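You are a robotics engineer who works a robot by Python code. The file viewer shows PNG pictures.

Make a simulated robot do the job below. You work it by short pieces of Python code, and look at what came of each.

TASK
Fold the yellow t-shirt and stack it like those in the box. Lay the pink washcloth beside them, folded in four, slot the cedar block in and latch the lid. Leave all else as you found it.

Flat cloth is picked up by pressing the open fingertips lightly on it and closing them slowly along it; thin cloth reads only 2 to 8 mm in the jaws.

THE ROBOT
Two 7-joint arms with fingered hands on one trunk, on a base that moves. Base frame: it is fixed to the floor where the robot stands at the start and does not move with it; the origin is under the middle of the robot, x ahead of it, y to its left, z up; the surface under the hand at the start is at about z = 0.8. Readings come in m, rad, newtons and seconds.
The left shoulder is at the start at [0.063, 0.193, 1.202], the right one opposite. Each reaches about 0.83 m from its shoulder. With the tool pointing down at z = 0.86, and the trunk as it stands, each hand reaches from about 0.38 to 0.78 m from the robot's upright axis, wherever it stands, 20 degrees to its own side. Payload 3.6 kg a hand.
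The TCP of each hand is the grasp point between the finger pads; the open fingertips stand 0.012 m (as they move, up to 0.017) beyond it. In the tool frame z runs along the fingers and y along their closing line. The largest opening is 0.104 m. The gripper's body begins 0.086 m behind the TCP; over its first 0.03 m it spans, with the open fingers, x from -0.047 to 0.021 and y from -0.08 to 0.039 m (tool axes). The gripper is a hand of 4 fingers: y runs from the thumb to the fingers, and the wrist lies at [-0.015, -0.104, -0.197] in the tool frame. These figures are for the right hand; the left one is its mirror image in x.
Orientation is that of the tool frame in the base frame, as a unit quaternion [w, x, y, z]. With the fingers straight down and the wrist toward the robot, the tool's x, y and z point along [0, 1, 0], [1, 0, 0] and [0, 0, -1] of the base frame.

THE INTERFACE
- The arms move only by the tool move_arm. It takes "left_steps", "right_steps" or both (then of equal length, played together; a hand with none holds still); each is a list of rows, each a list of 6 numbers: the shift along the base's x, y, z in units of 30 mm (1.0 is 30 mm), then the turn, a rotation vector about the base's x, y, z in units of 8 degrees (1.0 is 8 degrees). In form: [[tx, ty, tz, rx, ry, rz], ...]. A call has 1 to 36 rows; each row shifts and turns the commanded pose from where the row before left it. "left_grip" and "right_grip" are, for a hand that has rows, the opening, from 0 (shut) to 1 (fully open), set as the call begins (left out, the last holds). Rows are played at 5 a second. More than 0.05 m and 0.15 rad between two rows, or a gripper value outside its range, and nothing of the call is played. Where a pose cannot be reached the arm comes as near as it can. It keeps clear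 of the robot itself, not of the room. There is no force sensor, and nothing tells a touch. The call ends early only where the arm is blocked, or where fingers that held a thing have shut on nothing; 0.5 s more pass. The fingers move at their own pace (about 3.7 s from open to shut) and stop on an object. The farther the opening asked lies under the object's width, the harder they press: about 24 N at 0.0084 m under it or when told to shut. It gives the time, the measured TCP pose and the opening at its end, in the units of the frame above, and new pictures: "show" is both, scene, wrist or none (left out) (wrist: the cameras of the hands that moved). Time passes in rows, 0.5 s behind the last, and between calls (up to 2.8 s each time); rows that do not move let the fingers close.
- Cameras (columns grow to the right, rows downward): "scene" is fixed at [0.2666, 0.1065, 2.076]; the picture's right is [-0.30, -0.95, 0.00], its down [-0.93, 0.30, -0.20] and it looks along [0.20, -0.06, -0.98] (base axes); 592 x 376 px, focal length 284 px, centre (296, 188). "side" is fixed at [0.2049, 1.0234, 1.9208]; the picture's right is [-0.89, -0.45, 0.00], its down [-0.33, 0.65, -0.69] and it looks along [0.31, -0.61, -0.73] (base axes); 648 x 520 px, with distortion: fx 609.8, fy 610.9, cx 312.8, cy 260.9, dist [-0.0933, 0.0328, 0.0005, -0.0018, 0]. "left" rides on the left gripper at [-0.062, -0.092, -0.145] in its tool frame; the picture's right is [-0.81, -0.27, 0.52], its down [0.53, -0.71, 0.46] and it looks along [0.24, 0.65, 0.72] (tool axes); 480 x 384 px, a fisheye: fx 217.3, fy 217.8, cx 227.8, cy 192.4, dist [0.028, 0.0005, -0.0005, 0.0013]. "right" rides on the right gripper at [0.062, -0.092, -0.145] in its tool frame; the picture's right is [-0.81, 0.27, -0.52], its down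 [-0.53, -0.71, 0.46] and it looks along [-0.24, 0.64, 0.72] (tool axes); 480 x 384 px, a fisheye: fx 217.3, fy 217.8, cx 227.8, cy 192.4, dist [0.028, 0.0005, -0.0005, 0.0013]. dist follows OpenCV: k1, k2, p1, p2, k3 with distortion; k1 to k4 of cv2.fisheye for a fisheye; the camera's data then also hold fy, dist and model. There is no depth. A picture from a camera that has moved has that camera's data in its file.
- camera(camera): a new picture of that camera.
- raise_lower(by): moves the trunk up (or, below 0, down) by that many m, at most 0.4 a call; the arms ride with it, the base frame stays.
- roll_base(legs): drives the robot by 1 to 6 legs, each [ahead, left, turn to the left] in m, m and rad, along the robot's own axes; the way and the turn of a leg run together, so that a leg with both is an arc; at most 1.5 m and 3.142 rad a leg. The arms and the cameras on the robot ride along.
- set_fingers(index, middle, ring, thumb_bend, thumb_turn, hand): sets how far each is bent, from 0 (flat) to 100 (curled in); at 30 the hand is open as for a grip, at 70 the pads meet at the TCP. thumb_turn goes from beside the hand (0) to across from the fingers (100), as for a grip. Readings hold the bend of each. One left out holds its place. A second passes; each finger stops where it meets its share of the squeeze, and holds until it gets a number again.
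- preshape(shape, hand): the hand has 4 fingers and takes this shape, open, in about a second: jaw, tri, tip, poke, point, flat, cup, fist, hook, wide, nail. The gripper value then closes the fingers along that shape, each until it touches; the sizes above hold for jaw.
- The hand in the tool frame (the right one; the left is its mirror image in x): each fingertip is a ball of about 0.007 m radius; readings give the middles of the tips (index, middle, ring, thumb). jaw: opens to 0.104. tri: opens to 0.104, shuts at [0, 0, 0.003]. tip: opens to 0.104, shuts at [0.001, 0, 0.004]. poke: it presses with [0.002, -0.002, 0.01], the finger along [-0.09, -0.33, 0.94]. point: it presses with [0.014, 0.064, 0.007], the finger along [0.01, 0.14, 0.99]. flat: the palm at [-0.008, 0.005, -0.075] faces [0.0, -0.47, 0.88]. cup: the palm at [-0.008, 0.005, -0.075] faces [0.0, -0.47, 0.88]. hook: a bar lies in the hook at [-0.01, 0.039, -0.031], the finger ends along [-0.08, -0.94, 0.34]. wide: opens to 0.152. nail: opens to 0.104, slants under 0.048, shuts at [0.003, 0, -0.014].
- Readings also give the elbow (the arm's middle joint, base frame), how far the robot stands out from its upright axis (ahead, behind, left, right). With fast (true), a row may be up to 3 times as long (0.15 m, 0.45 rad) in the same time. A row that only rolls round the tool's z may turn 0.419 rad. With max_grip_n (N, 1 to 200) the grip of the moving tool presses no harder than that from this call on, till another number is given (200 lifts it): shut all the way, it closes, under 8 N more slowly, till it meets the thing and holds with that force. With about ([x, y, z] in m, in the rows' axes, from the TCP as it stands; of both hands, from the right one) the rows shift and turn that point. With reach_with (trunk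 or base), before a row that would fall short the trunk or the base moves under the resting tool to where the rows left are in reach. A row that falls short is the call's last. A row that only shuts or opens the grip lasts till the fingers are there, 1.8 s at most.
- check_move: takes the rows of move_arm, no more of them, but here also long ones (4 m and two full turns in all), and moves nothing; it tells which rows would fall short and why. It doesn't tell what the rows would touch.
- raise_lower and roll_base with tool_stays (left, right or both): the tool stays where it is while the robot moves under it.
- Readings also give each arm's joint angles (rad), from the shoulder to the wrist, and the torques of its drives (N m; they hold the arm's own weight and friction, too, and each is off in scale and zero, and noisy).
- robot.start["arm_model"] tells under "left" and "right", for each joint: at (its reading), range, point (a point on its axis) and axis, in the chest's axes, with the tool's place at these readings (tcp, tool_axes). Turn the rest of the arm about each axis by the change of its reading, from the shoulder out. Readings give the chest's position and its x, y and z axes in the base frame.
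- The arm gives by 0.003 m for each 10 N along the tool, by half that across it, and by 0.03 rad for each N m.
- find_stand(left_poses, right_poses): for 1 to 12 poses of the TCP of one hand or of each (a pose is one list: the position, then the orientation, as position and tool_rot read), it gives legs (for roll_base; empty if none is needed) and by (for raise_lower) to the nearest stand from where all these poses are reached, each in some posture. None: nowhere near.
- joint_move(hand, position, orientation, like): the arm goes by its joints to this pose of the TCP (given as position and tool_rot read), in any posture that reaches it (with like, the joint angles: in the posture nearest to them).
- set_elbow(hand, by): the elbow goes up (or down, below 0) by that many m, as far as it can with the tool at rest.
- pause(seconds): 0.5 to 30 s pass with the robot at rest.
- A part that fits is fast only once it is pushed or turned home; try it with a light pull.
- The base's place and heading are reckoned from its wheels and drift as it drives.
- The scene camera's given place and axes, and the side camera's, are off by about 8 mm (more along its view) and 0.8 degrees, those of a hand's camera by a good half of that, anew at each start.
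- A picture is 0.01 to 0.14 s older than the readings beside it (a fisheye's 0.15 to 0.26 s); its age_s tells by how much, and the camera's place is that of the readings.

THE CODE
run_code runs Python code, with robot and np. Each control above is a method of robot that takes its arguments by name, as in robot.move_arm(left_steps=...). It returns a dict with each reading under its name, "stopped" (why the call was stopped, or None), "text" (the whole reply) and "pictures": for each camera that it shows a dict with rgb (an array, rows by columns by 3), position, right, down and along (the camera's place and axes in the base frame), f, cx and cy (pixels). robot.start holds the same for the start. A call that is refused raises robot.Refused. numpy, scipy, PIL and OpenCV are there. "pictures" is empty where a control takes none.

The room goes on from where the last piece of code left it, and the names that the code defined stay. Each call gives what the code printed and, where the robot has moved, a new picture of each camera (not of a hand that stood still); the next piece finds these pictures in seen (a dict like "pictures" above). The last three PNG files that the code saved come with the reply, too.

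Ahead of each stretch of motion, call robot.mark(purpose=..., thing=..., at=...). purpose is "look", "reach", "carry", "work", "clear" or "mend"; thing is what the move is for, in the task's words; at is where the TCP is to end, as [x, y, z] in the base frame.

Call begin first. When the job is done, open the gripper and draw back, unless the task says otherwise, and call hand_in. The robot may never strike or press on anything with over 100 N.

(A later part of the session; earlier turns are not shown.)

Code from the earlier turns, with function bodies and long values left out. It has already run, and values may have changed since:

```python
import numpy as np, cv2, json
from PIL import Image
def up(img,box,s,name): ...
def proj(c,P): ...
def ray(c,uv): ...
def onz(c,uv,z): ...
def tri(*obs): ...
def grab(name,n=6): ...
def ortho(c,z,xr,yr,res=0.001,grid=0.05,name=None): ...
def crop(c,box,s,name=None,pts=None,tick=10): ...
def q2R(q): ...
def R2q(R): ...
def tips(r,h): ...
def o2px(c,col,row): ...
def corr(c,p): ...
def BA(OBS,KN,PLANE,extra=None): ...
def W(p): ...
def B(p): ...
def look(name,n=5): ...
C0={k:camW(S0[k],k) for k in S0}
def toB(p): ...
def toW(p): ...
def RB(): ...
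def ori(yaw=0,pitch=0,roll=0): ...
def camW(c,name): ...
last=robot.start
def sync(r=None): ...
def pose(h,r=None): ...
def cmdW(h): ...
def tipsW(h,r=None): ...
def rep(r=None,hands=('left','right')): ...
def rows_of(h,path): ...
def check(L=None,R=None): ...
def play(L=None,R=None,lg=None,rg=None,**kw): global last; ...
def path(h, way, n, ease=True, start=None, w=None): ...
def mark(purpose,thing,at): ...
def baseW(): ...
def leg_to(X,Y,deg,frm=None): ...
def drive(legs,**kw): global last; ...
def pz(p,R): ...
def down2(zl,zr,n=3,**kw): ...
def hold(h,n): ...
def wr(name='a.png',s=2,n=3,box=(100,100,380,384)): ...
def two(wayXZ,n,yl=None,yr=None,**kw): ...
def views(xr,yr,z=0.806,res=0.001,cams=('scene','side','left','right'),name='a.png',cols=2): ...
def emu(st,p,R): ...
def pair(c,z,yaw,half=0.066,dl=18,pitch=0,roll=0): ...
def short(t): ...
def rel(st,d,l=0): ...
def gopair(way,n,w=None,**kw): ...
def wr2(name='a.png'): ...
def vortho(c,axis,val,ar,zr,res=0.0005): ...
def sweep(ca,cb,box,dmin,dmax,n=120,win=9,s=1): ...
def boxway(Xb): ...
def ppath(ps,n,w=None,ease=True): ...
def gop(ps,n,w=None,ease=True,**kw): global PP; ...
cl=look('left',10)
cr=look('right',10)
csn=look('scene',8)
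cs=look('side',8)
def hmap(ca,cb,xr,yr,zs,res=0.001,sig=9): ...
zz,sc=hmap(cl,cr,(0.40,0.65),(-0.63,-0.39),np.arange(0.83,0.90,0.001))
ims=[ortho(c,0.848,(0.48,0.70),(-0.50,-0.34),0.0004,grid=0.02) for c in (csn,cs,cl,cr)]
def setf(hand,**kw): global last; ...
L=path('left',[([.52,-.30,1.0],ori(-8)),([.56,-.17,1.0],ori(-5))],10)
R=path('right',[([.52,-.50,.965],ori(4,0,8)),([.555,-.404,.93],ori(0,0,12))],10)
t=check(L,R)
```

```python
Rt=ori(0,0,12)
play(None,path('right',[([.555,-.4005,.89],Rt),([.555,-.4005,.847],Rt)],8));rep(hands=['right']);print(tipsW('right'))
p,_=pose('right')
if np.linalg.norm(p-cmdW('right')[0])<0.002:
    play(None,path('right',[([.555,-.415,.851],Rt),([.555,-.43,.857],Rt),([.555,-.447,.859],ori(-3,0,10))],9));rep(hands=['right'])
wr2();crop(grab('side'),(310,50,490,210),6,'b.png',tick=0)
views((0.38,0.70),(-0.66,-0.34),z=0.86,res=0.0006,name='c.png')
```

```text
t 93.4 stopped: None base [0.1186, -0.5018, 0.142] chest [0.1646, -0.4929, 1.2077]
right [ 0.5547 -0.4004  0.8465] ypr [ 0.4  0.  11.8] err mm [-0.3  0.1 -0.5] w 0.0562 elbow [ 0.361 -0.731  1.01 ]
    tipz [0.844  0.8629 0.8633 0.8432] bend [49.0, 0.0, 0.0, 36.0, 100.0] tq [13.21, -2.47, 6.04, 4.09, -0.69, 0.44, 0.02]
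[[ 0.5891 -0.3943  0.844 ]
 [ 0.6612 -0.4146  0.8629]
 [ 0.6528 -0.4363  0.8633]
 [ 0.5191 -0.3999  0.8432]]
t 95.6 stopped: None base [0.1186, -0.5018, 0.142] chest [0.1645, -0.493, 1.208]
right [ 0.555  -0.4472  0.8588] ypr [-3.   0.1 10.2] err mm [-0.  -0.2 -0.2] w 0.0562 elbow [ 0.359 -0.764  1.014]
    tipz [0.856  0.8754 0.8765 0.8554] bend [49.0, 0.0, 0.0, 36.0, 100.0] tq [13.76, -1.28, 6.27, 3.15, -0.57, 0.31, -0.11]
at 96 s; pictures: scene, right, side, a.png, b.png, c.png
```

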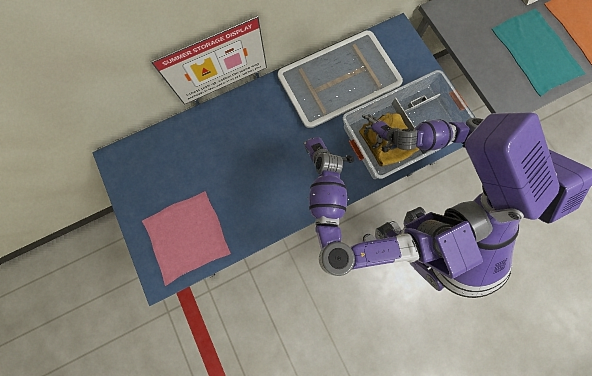

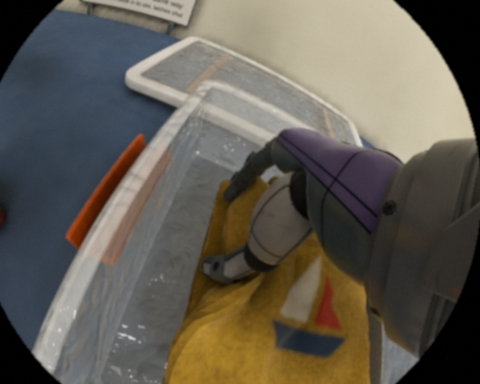

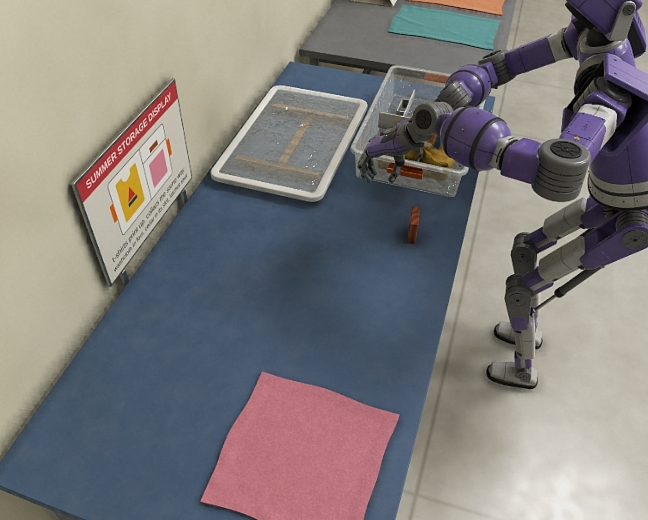

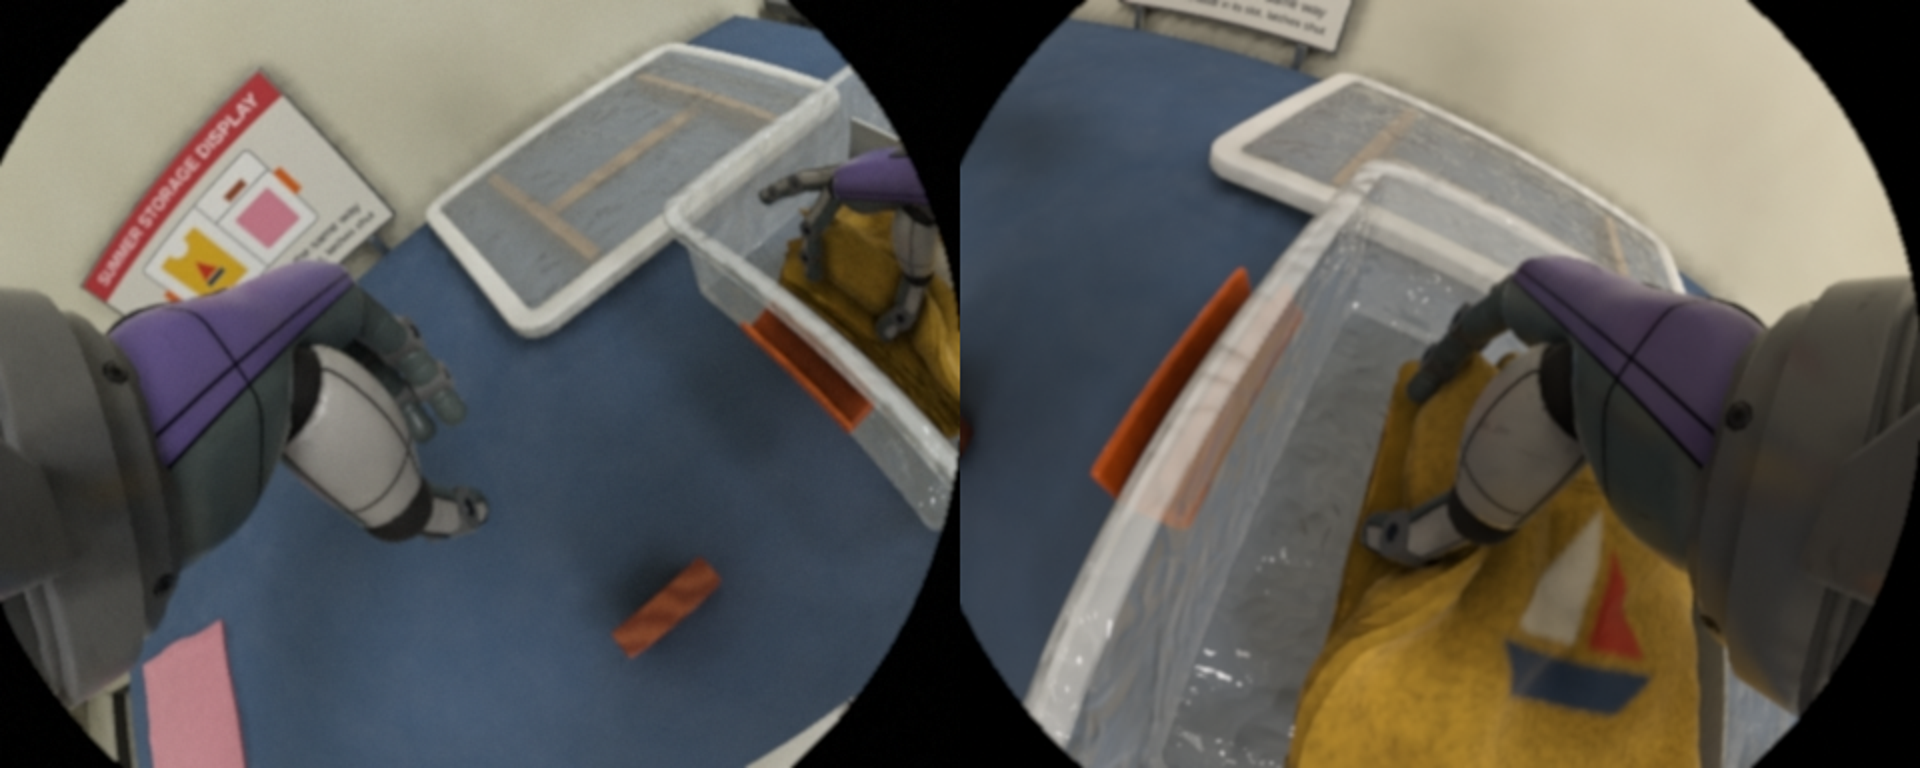

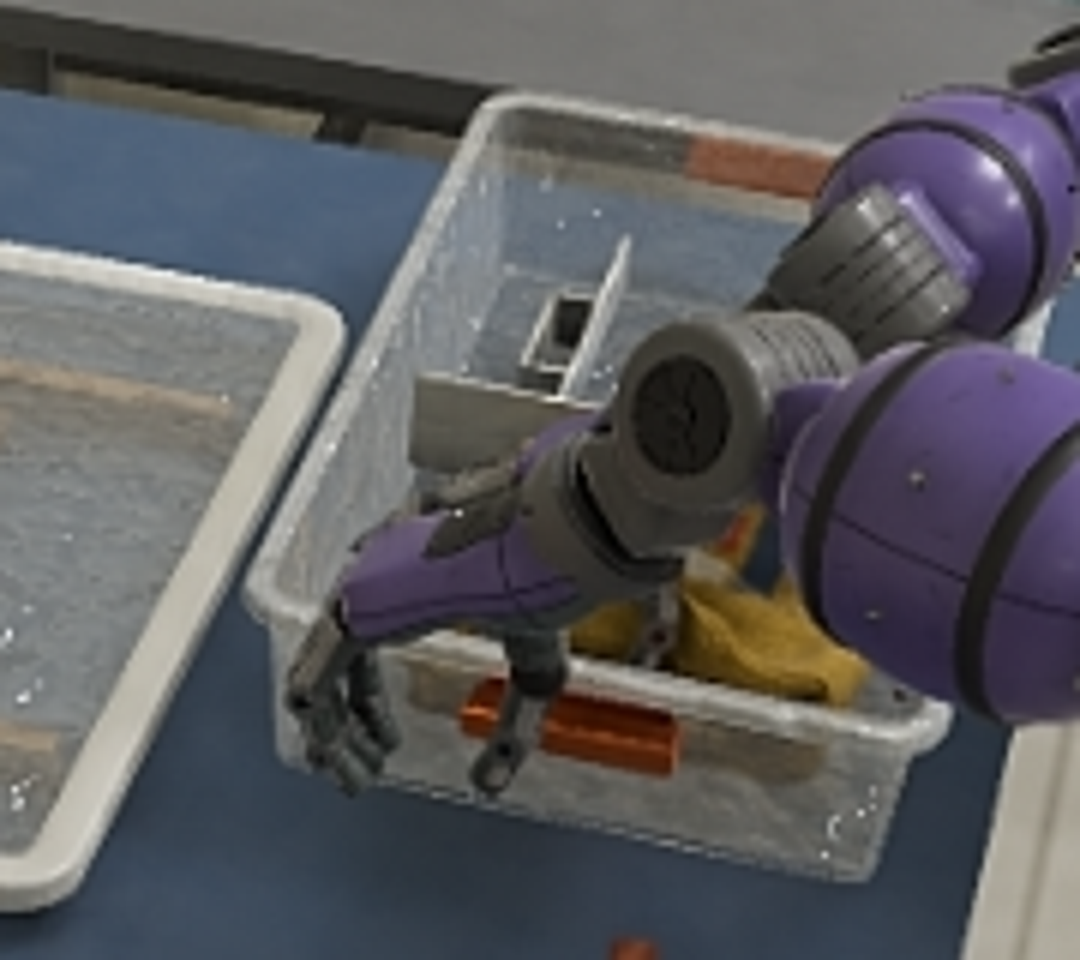

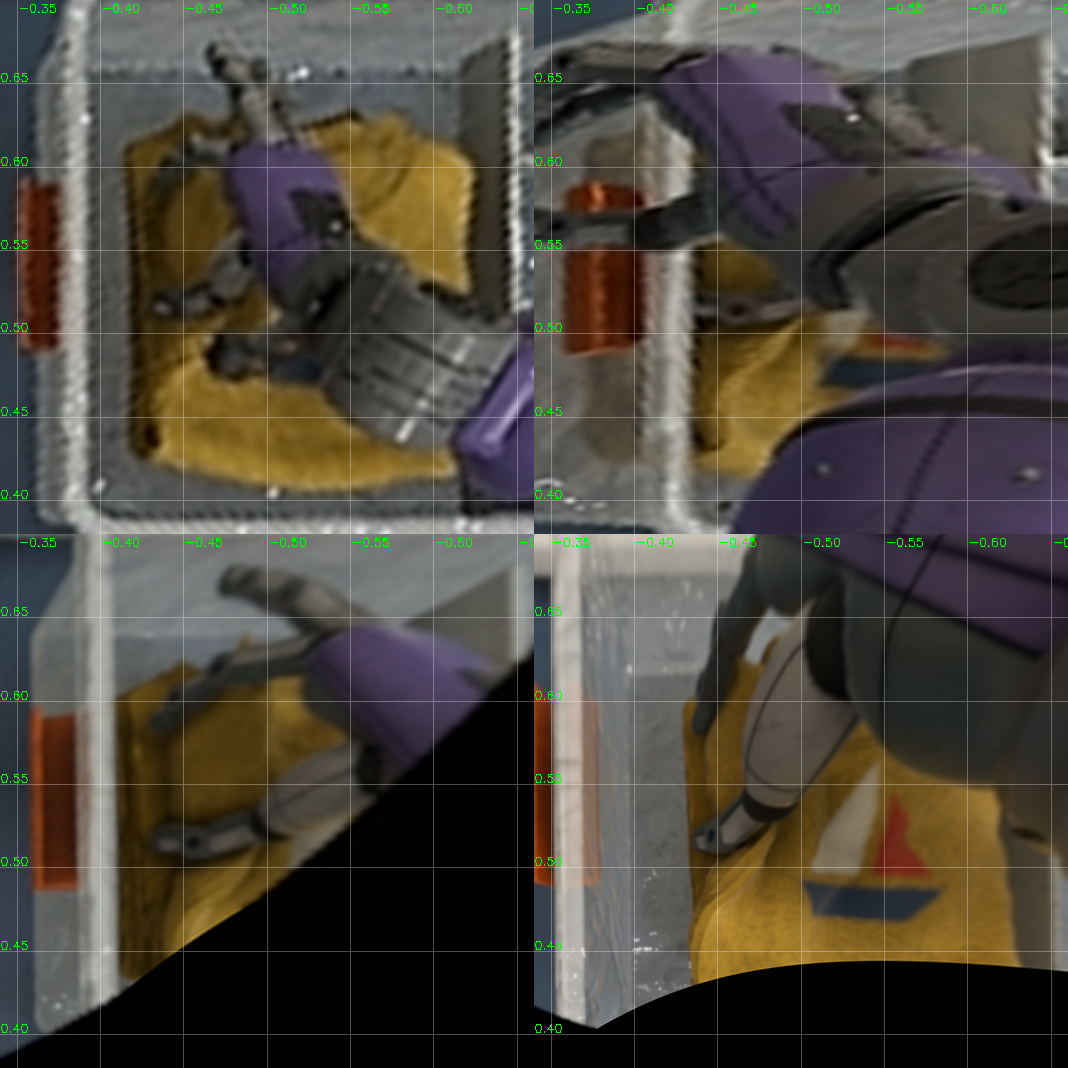

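```python
mark('work','yellow t-shirt',[.55,-.645,.93])
play(None,path('right',[([.555,-.425,.864],Rt),([.555,-.418,.90],Rt),([.552,-.48,.945],ori(0,0,8)),([.55,-.60,.945],ori(0,0,3)),([.55,-.643,.93],ori(0,0,0))],16,w=[2,2.5,3,4,2.5]));rep(hands=['right'])
wr2();crop(grab('side'),(310,50,490,210),6,'b.png',tick=0)
views((0.38,0.70),(-0.68,-0.34),z=0.86,res=0.0006,name='c.png')
```

```text
t 99.2 stopped: None base [0.1186, -0.5018, 0.142] chest [0.1645, -0.4931, 1.2078]
right [ 0.5497 -0.6427  0.9304] ypr [ 0.3 -0.3  0.2] err mm [-0.3  0.3  0.4] w 0.0562 elbow [ 0.318 -0.912  1.069]
    tipz [0.9269 0.9499 0.9546 0.9266] bend [49.0, 0.0, 0.0, 36.0, 100.0] tq [12.28, 2.71, 6.56, 2.35, -0.66, 0.47, -0.04]
at 99 s; pictures: scene, right, side, a.png, b.png, c.png
```

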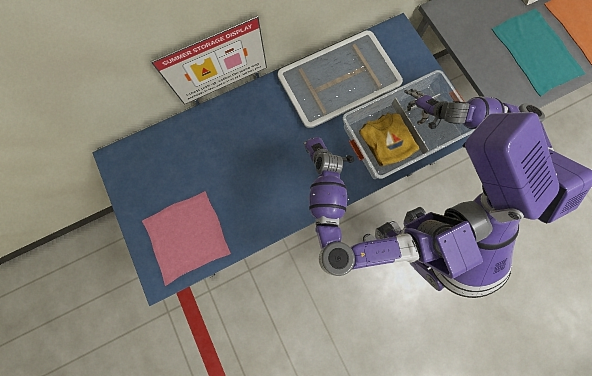

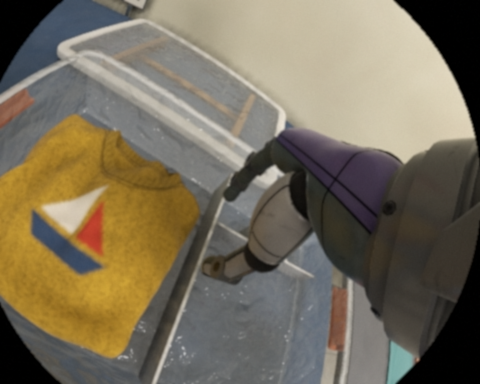

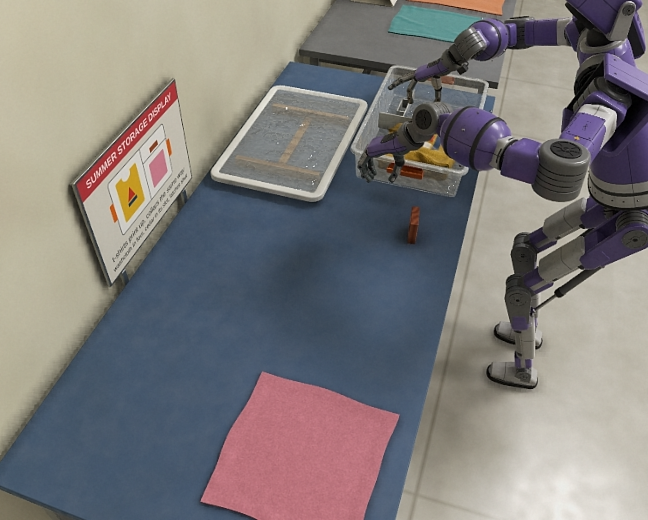

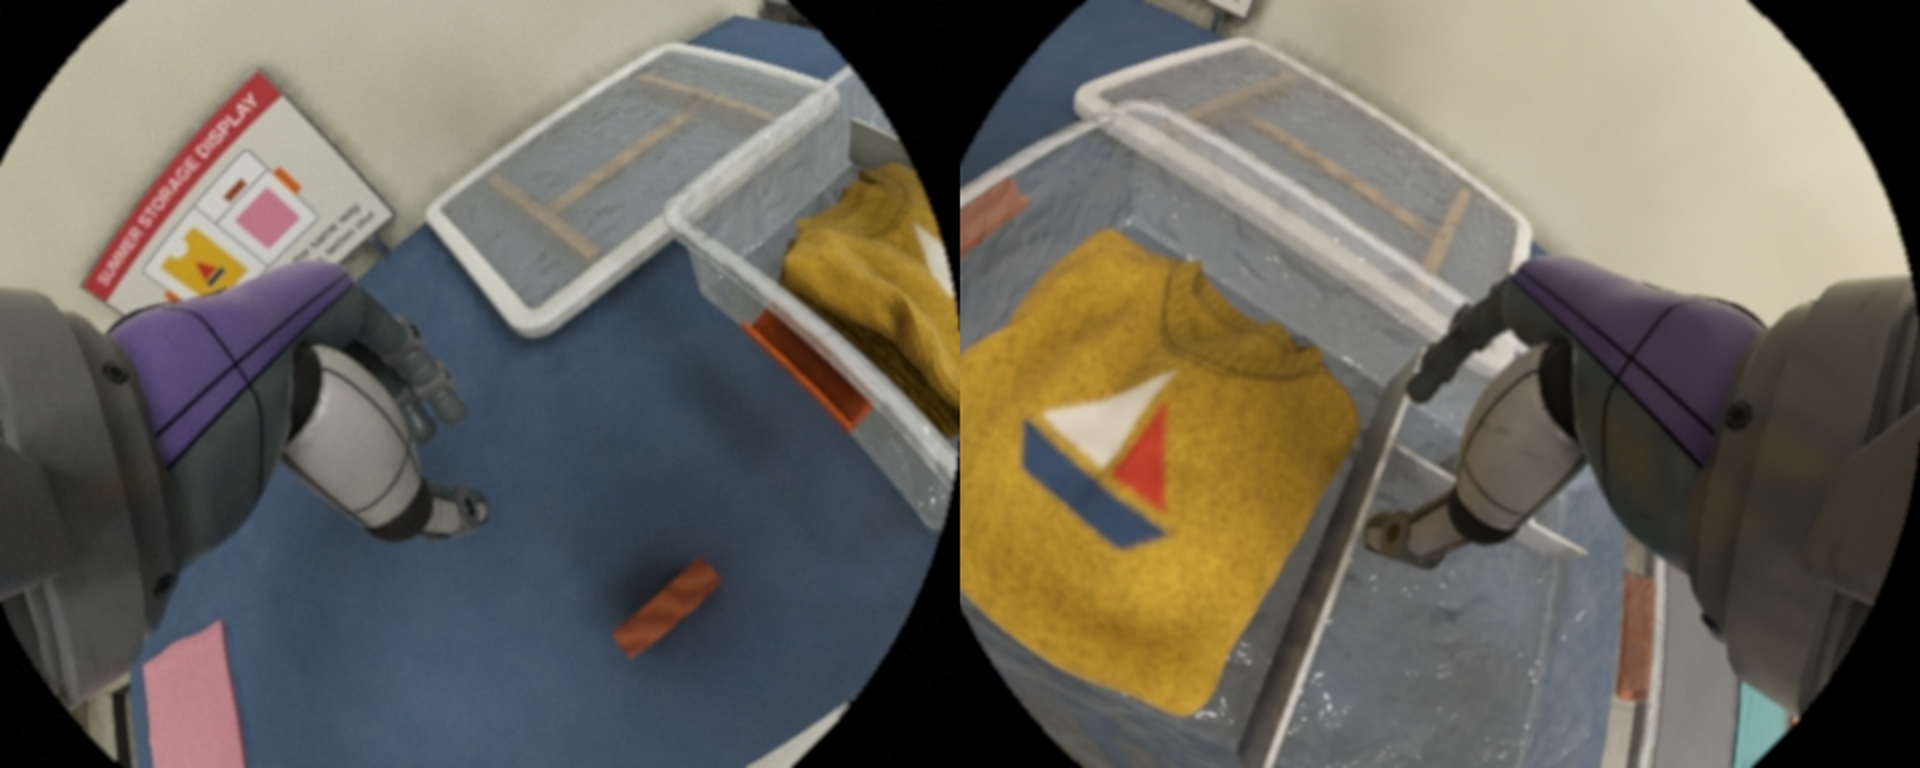

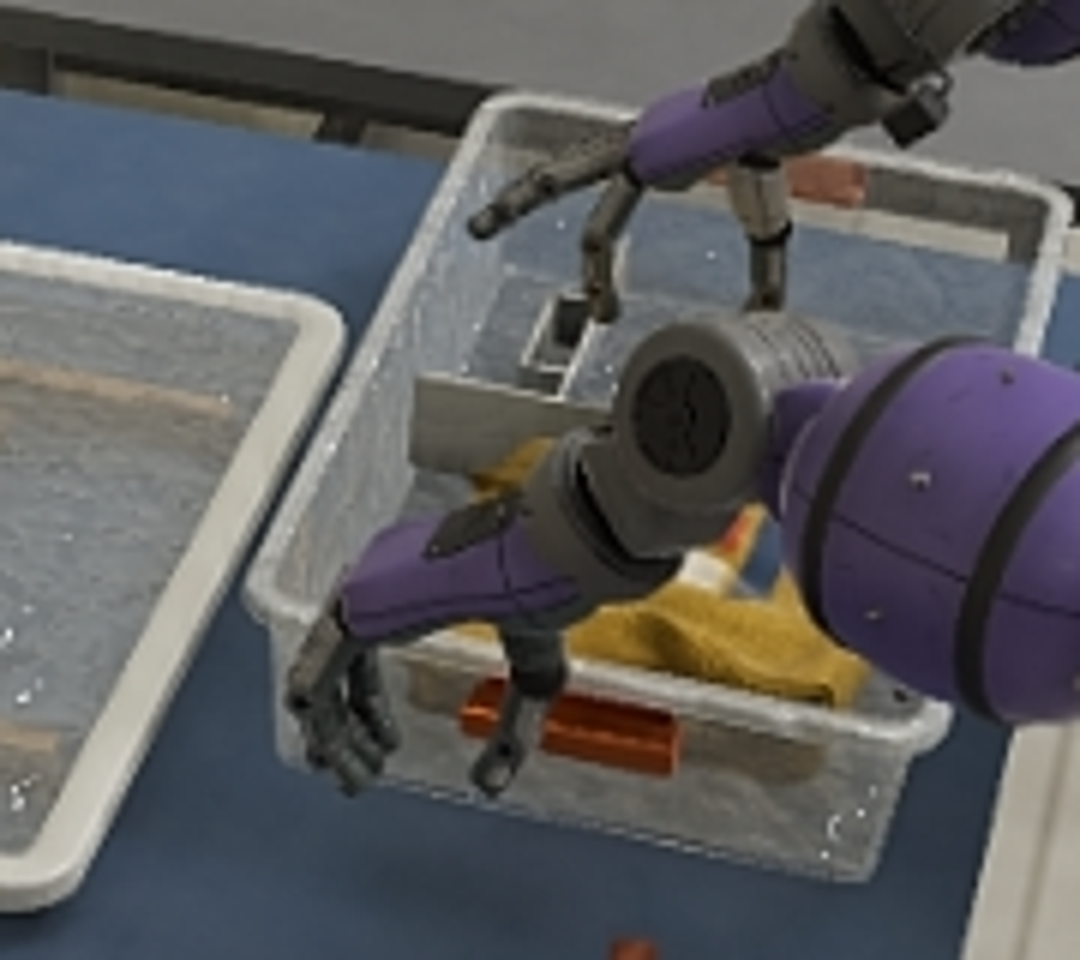

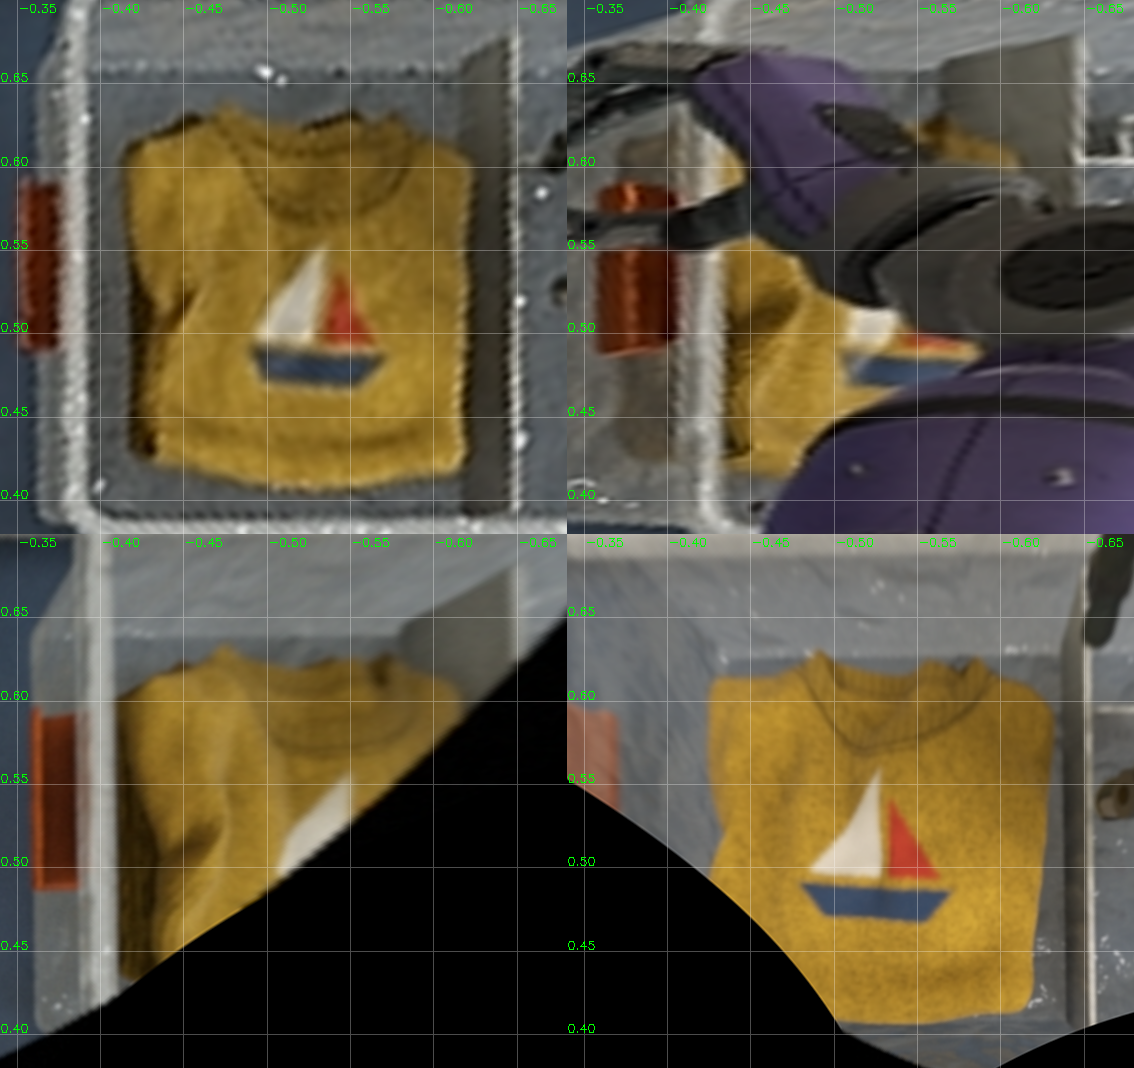

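```python
Rt=ori(-5,0,0)
mark('work','yellow t-shirt',[.553,-.605,.859])
play(None,path('right',[([.553,-.642,.89],Rt),([.553,-.641,.861],Rt)],7));rep(hands=['right']);print(tipsW('right'))
p,_=pose('right')
if np.linalg.norm(p-cmdW('right')[0])<0.002:
    play(None,path('right',[([.553,-.628,.858],Rt),([.553,-.606,.859],ori(-1,0,0))],7));rep(hands=['right'])
wr2()
views((0.38,0.70),(-0.68,-0.34),z=0.86,res=0.0006,name='c.png')
```

```text
t 100.9 stopped: None base [0.1186, -0.5018, 0.142] chest [0.1645, -0.493, 1.2082]
right [ 0.5529 -0.6407  0.861 ] ypr [-4.7 -0.1  0.2] err mm [-0.1  0.3  0. ] w 0.0562 elbow [ 0.308 -0.901  1.04 ]
    tipz [0.8574 0.8802 0.8849 0.8573] bend [49.0, 0.0, 0.0, 36.0, 100.0] tq [11.89, 2.15, 6.39, 3.3, -0.75, 0.19, 0.02]
[[ 0.5877 -0.6383  0.8574]
 [ 0.6579 -0.6607  0.8802]
 [ 0.6477 -0.6811  0.8849]
 [ 0.5165 -0.6376  0.8573]]
t 102.8 stopped: None base [0.1186, -0.5018, 0.142] chest [0.1647, -0.493, 1.2073]
right [ 0.5532 -0.6058  0.8591] ypr [-1.1 -0.2 -0. ] err mm [0.2 0.2 0.1] w 0.0562 elbow [ 0.324 -0.879  1.035]
    tipz [0.8555 0.8785 0.8833 0.8554] bend [49.0, 0.0, 0.0, 36.0, 100.0] tq [13.05, 0.67, 6.46, 2.98, -0.45, 0.38, -0.03]
at 103 s; pictures: scene, right, side, a.png, c.png
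```

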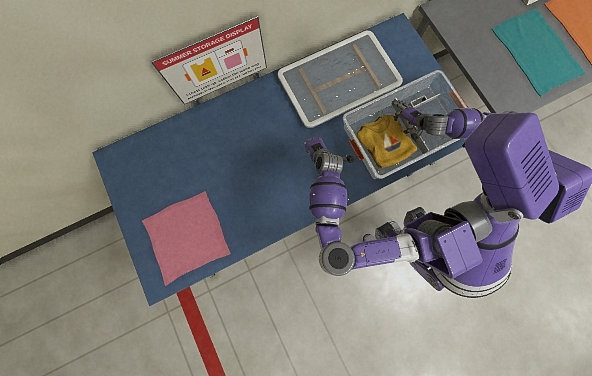

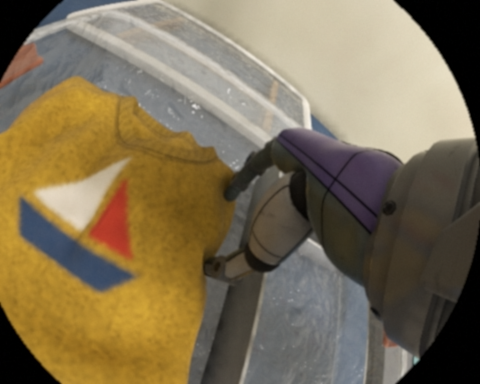

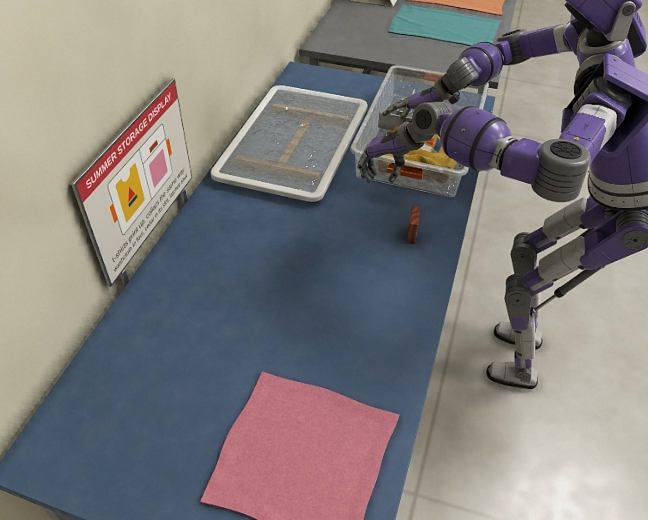

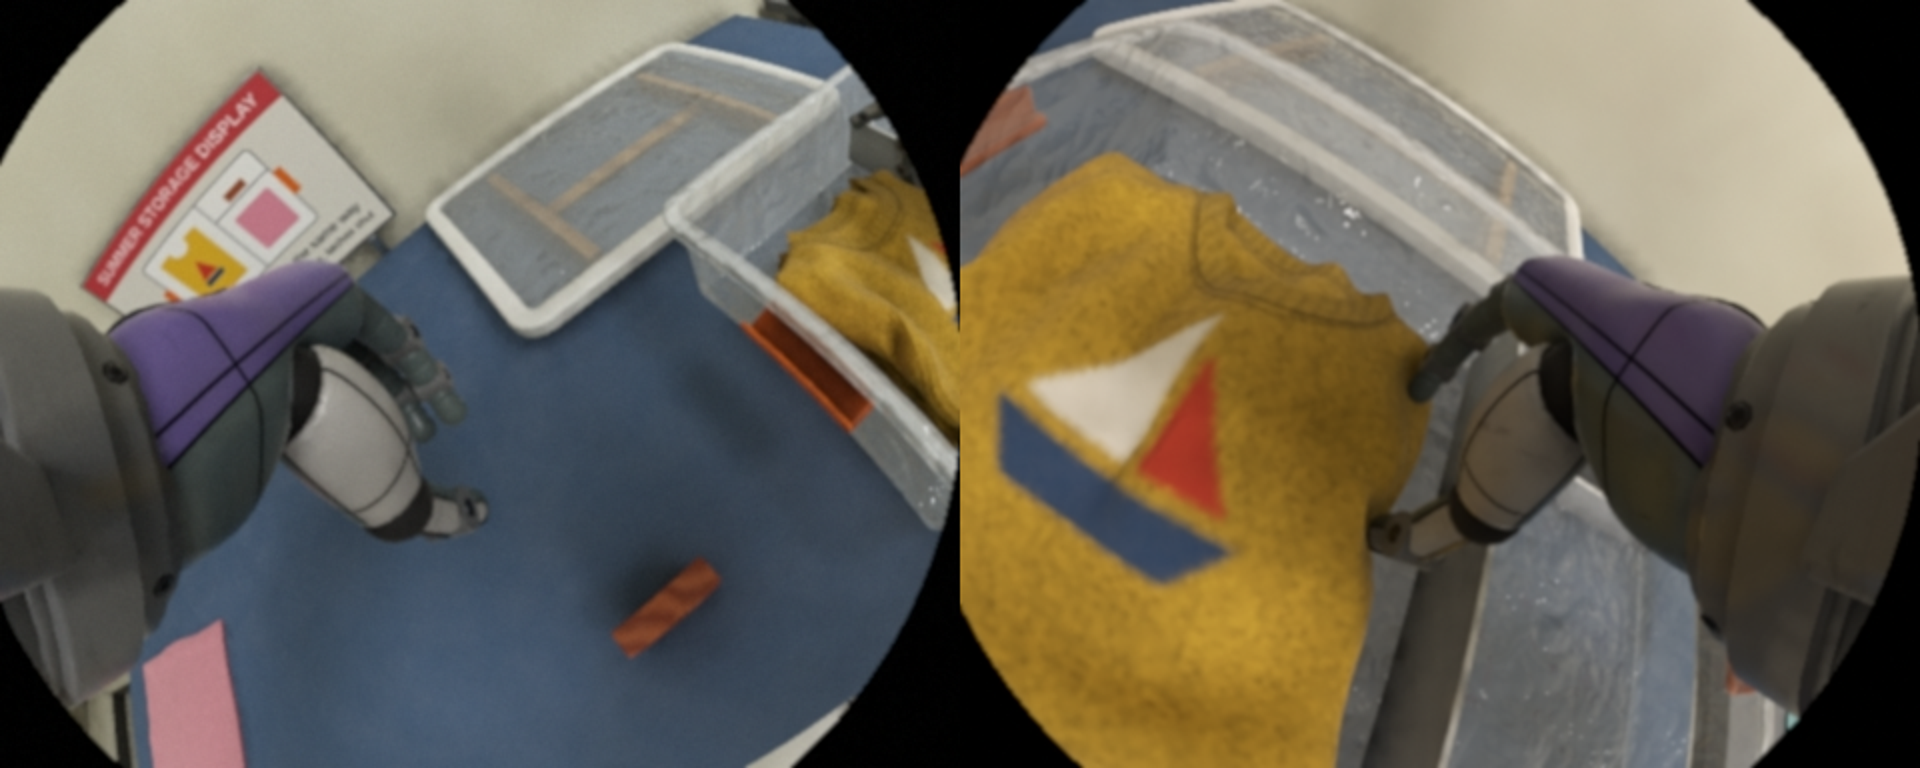

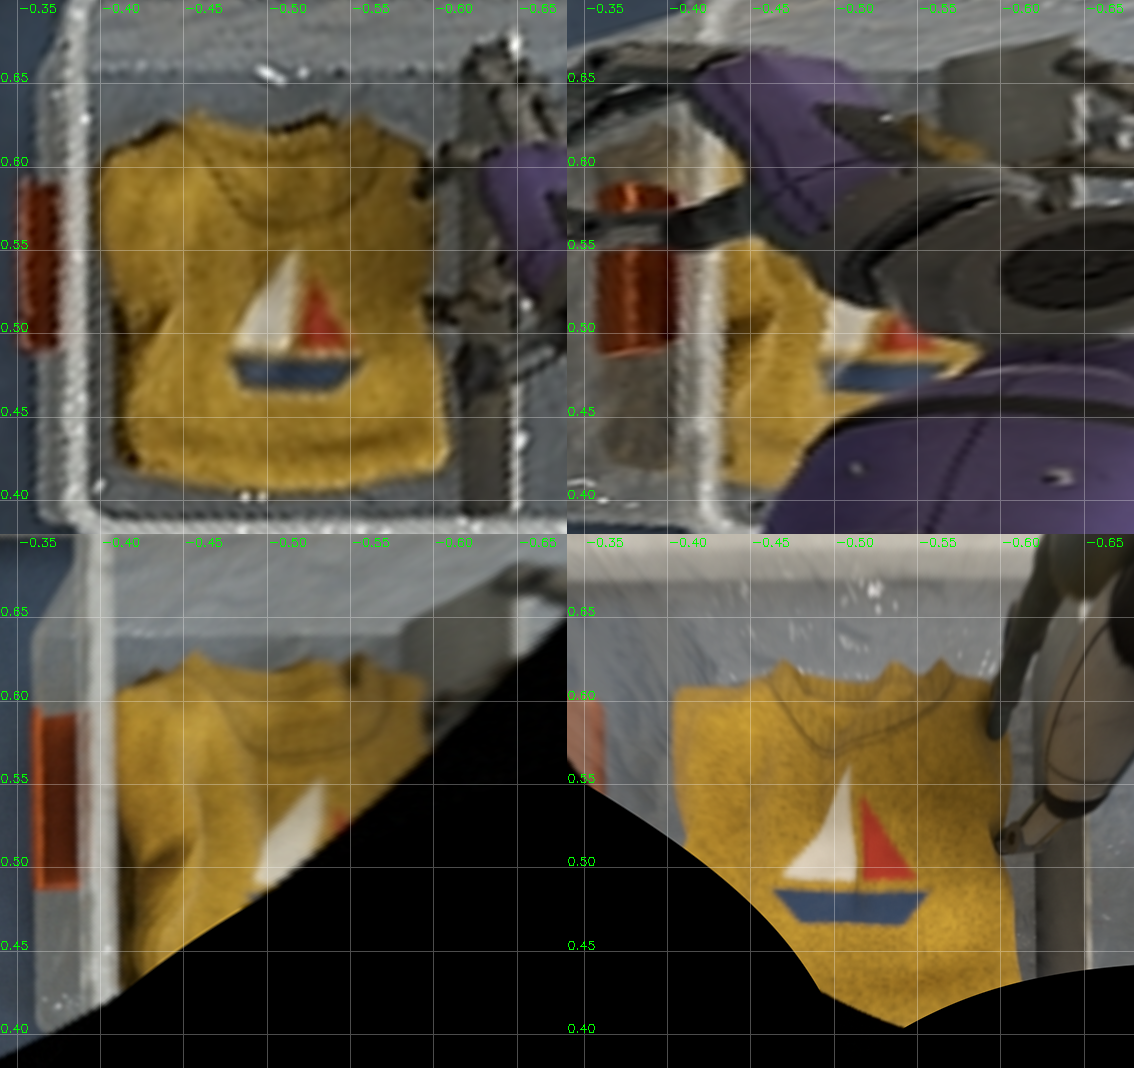

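```python
mark('clear','yellow t-shirt',[.54,-.64,1.0])
play(None,path('right',[([.553,-.625,.865],Rt),([.552,-.635,.91],ori(-2)),([.535,-.63,1.0],ori())],10,w=[2,2.5,3]),rg=.44);rep(hands=['right'])
wr2()
views((0.38,0.70),(-0.68,-0.34),z=0.86,res=0.0006,name='c.png')
csn=look('scene',10)
a=ortho(C0['scene'],0.842,(0.38,0.70),(-0.68,-0.34),0.0005,grid=0.02);b=ortho(csn,0.842,(0.38,0.70),(-0.68,-0.34),0.0005,grid=0.02);Image.fromarray(np.hstack([a,b])).save('b.png')
```

```text
t 105.3 stopped: None base [0.1186, -0.5018, 0.142] chest [0.1646, -0.4929, 1.2078]
right [ 0.5348 -0.6295  1.0005] ypr [-0.1 -0.3  0.1] err mm [-0.2  0.5  0.5] w 0.0456 elbow [ 0.342 -0.901  1.095]
    tipz [0.9969 0.9967 1.0006 0.9967] bend [53.0, 53.0, 52.0, 52.0, 100.0] tq [13.15, 2.1, 6.69, 1.09, -0.52, 0.23, -0.08]
at 105 s; pictures: scene, right, side, a.png, c.png, b.png
```

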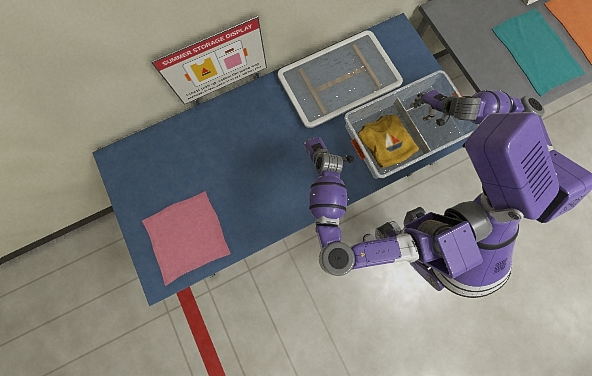

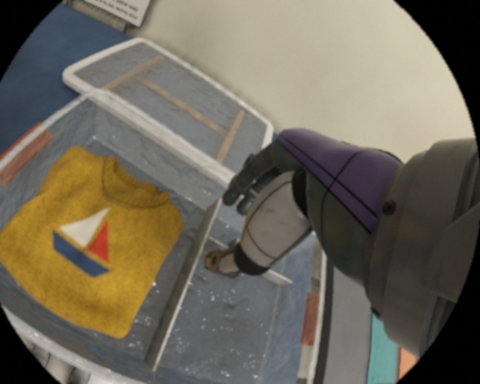

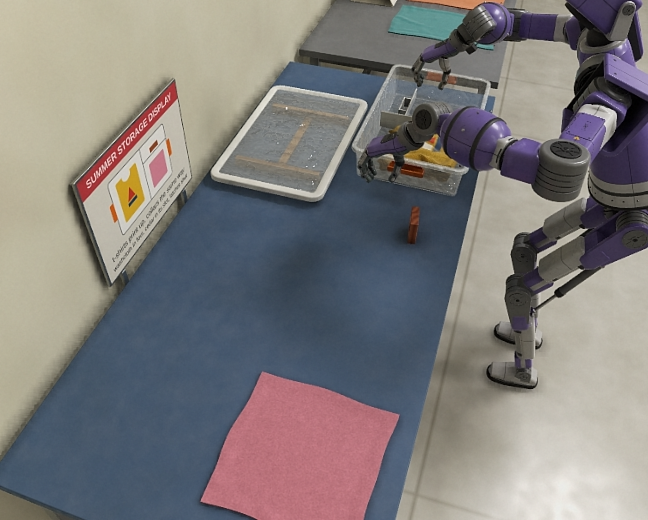

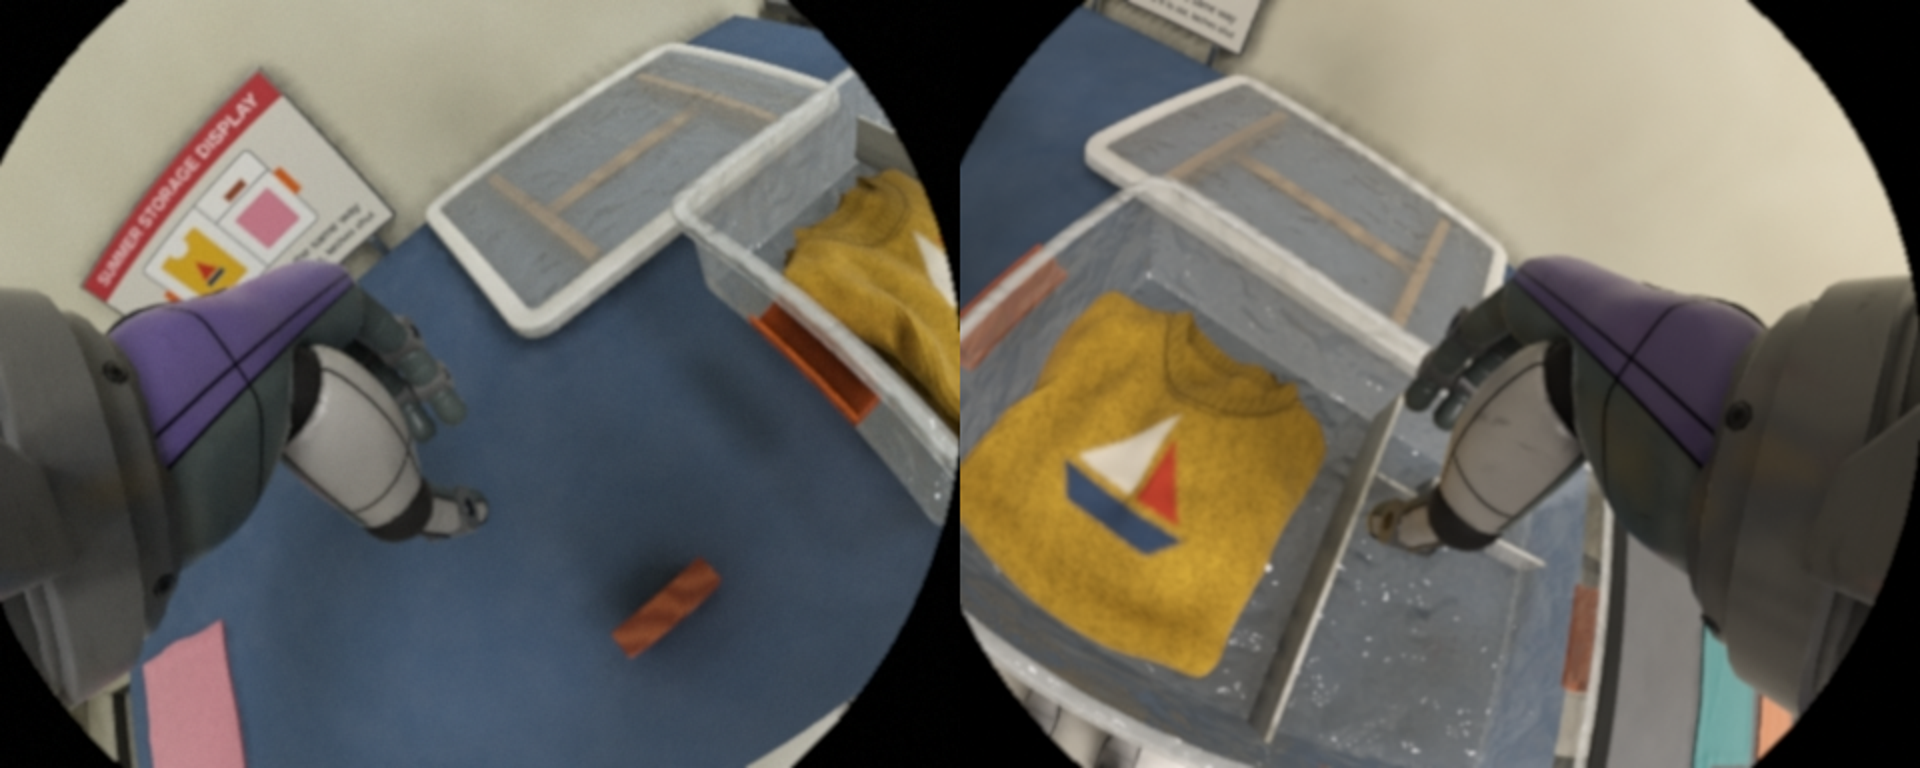

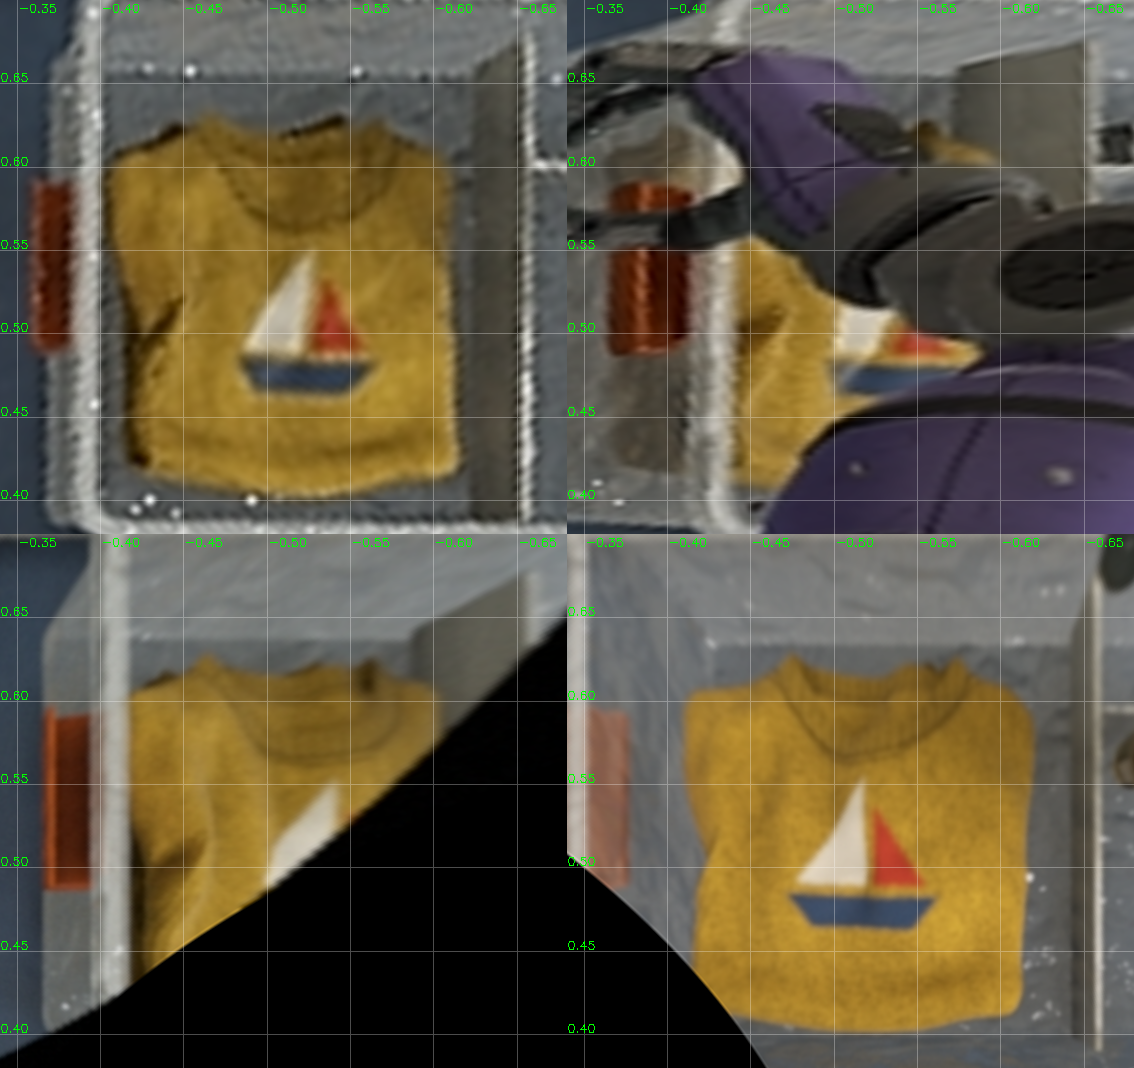

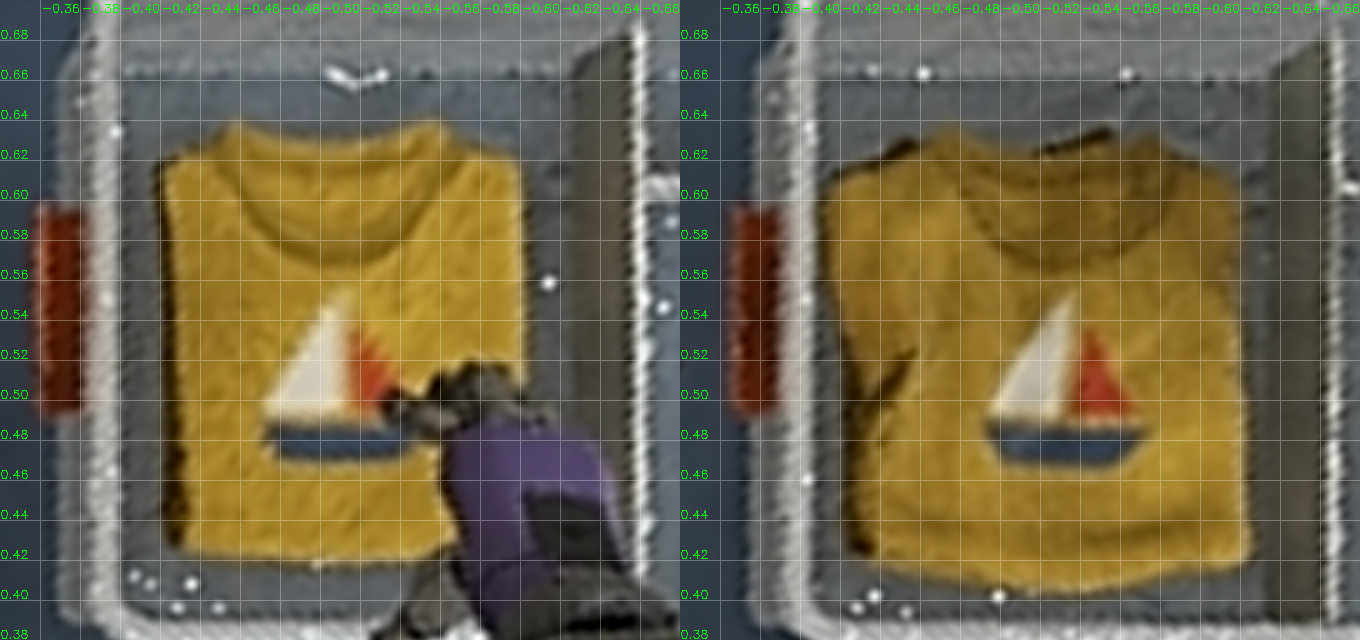

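```python
stW=(0.03,0.479,0)
mark('reach','pink washcloth',[.539,.594,.815])
drive([leg_to(*stW)]);rep()
views((0.32,0.76),(0.24,0.76),z=0.804,res=0.0008)
```

```text
stopped None baseW [0.0146 0.4691 0.0199]
t 114.3 stopped: None base [-0.0552, 0.4781, 0.163] chest [-0.0135, 0.4896, 1.2078]
left [0.5163 0.8369 0.9996] ypr [-4.   0.2  0. ] err mm [0. 0. 0.] w 0.0335 elbow [0.148 0.97  1.215]
    tipz [0.9955 0.9968 0.9992 0.9968] bend [58.0, 58.0, 58.0, 57.0, 100.0] tq [9.12, -3.62, 7.11, -0.72, -0.46, 0.71, -0.01]
right [0.501  0.3766 1.0005] ypr [ 1.  -0.2 -0. ] err mm [0. 0. 0.] w 0.0456 elbow [0.313 0.101 1.095]
    tipz [0.9968 0.9967 1.0006 0.9968] bend [53.0, 53.0, 52.0, 52.0, 100.0] tq [12.7, 1.75, 6.23, 1.29, -0.65, 0.25, -0.02]
at 114 s; pictures: scene, right, left, side, a.png
```

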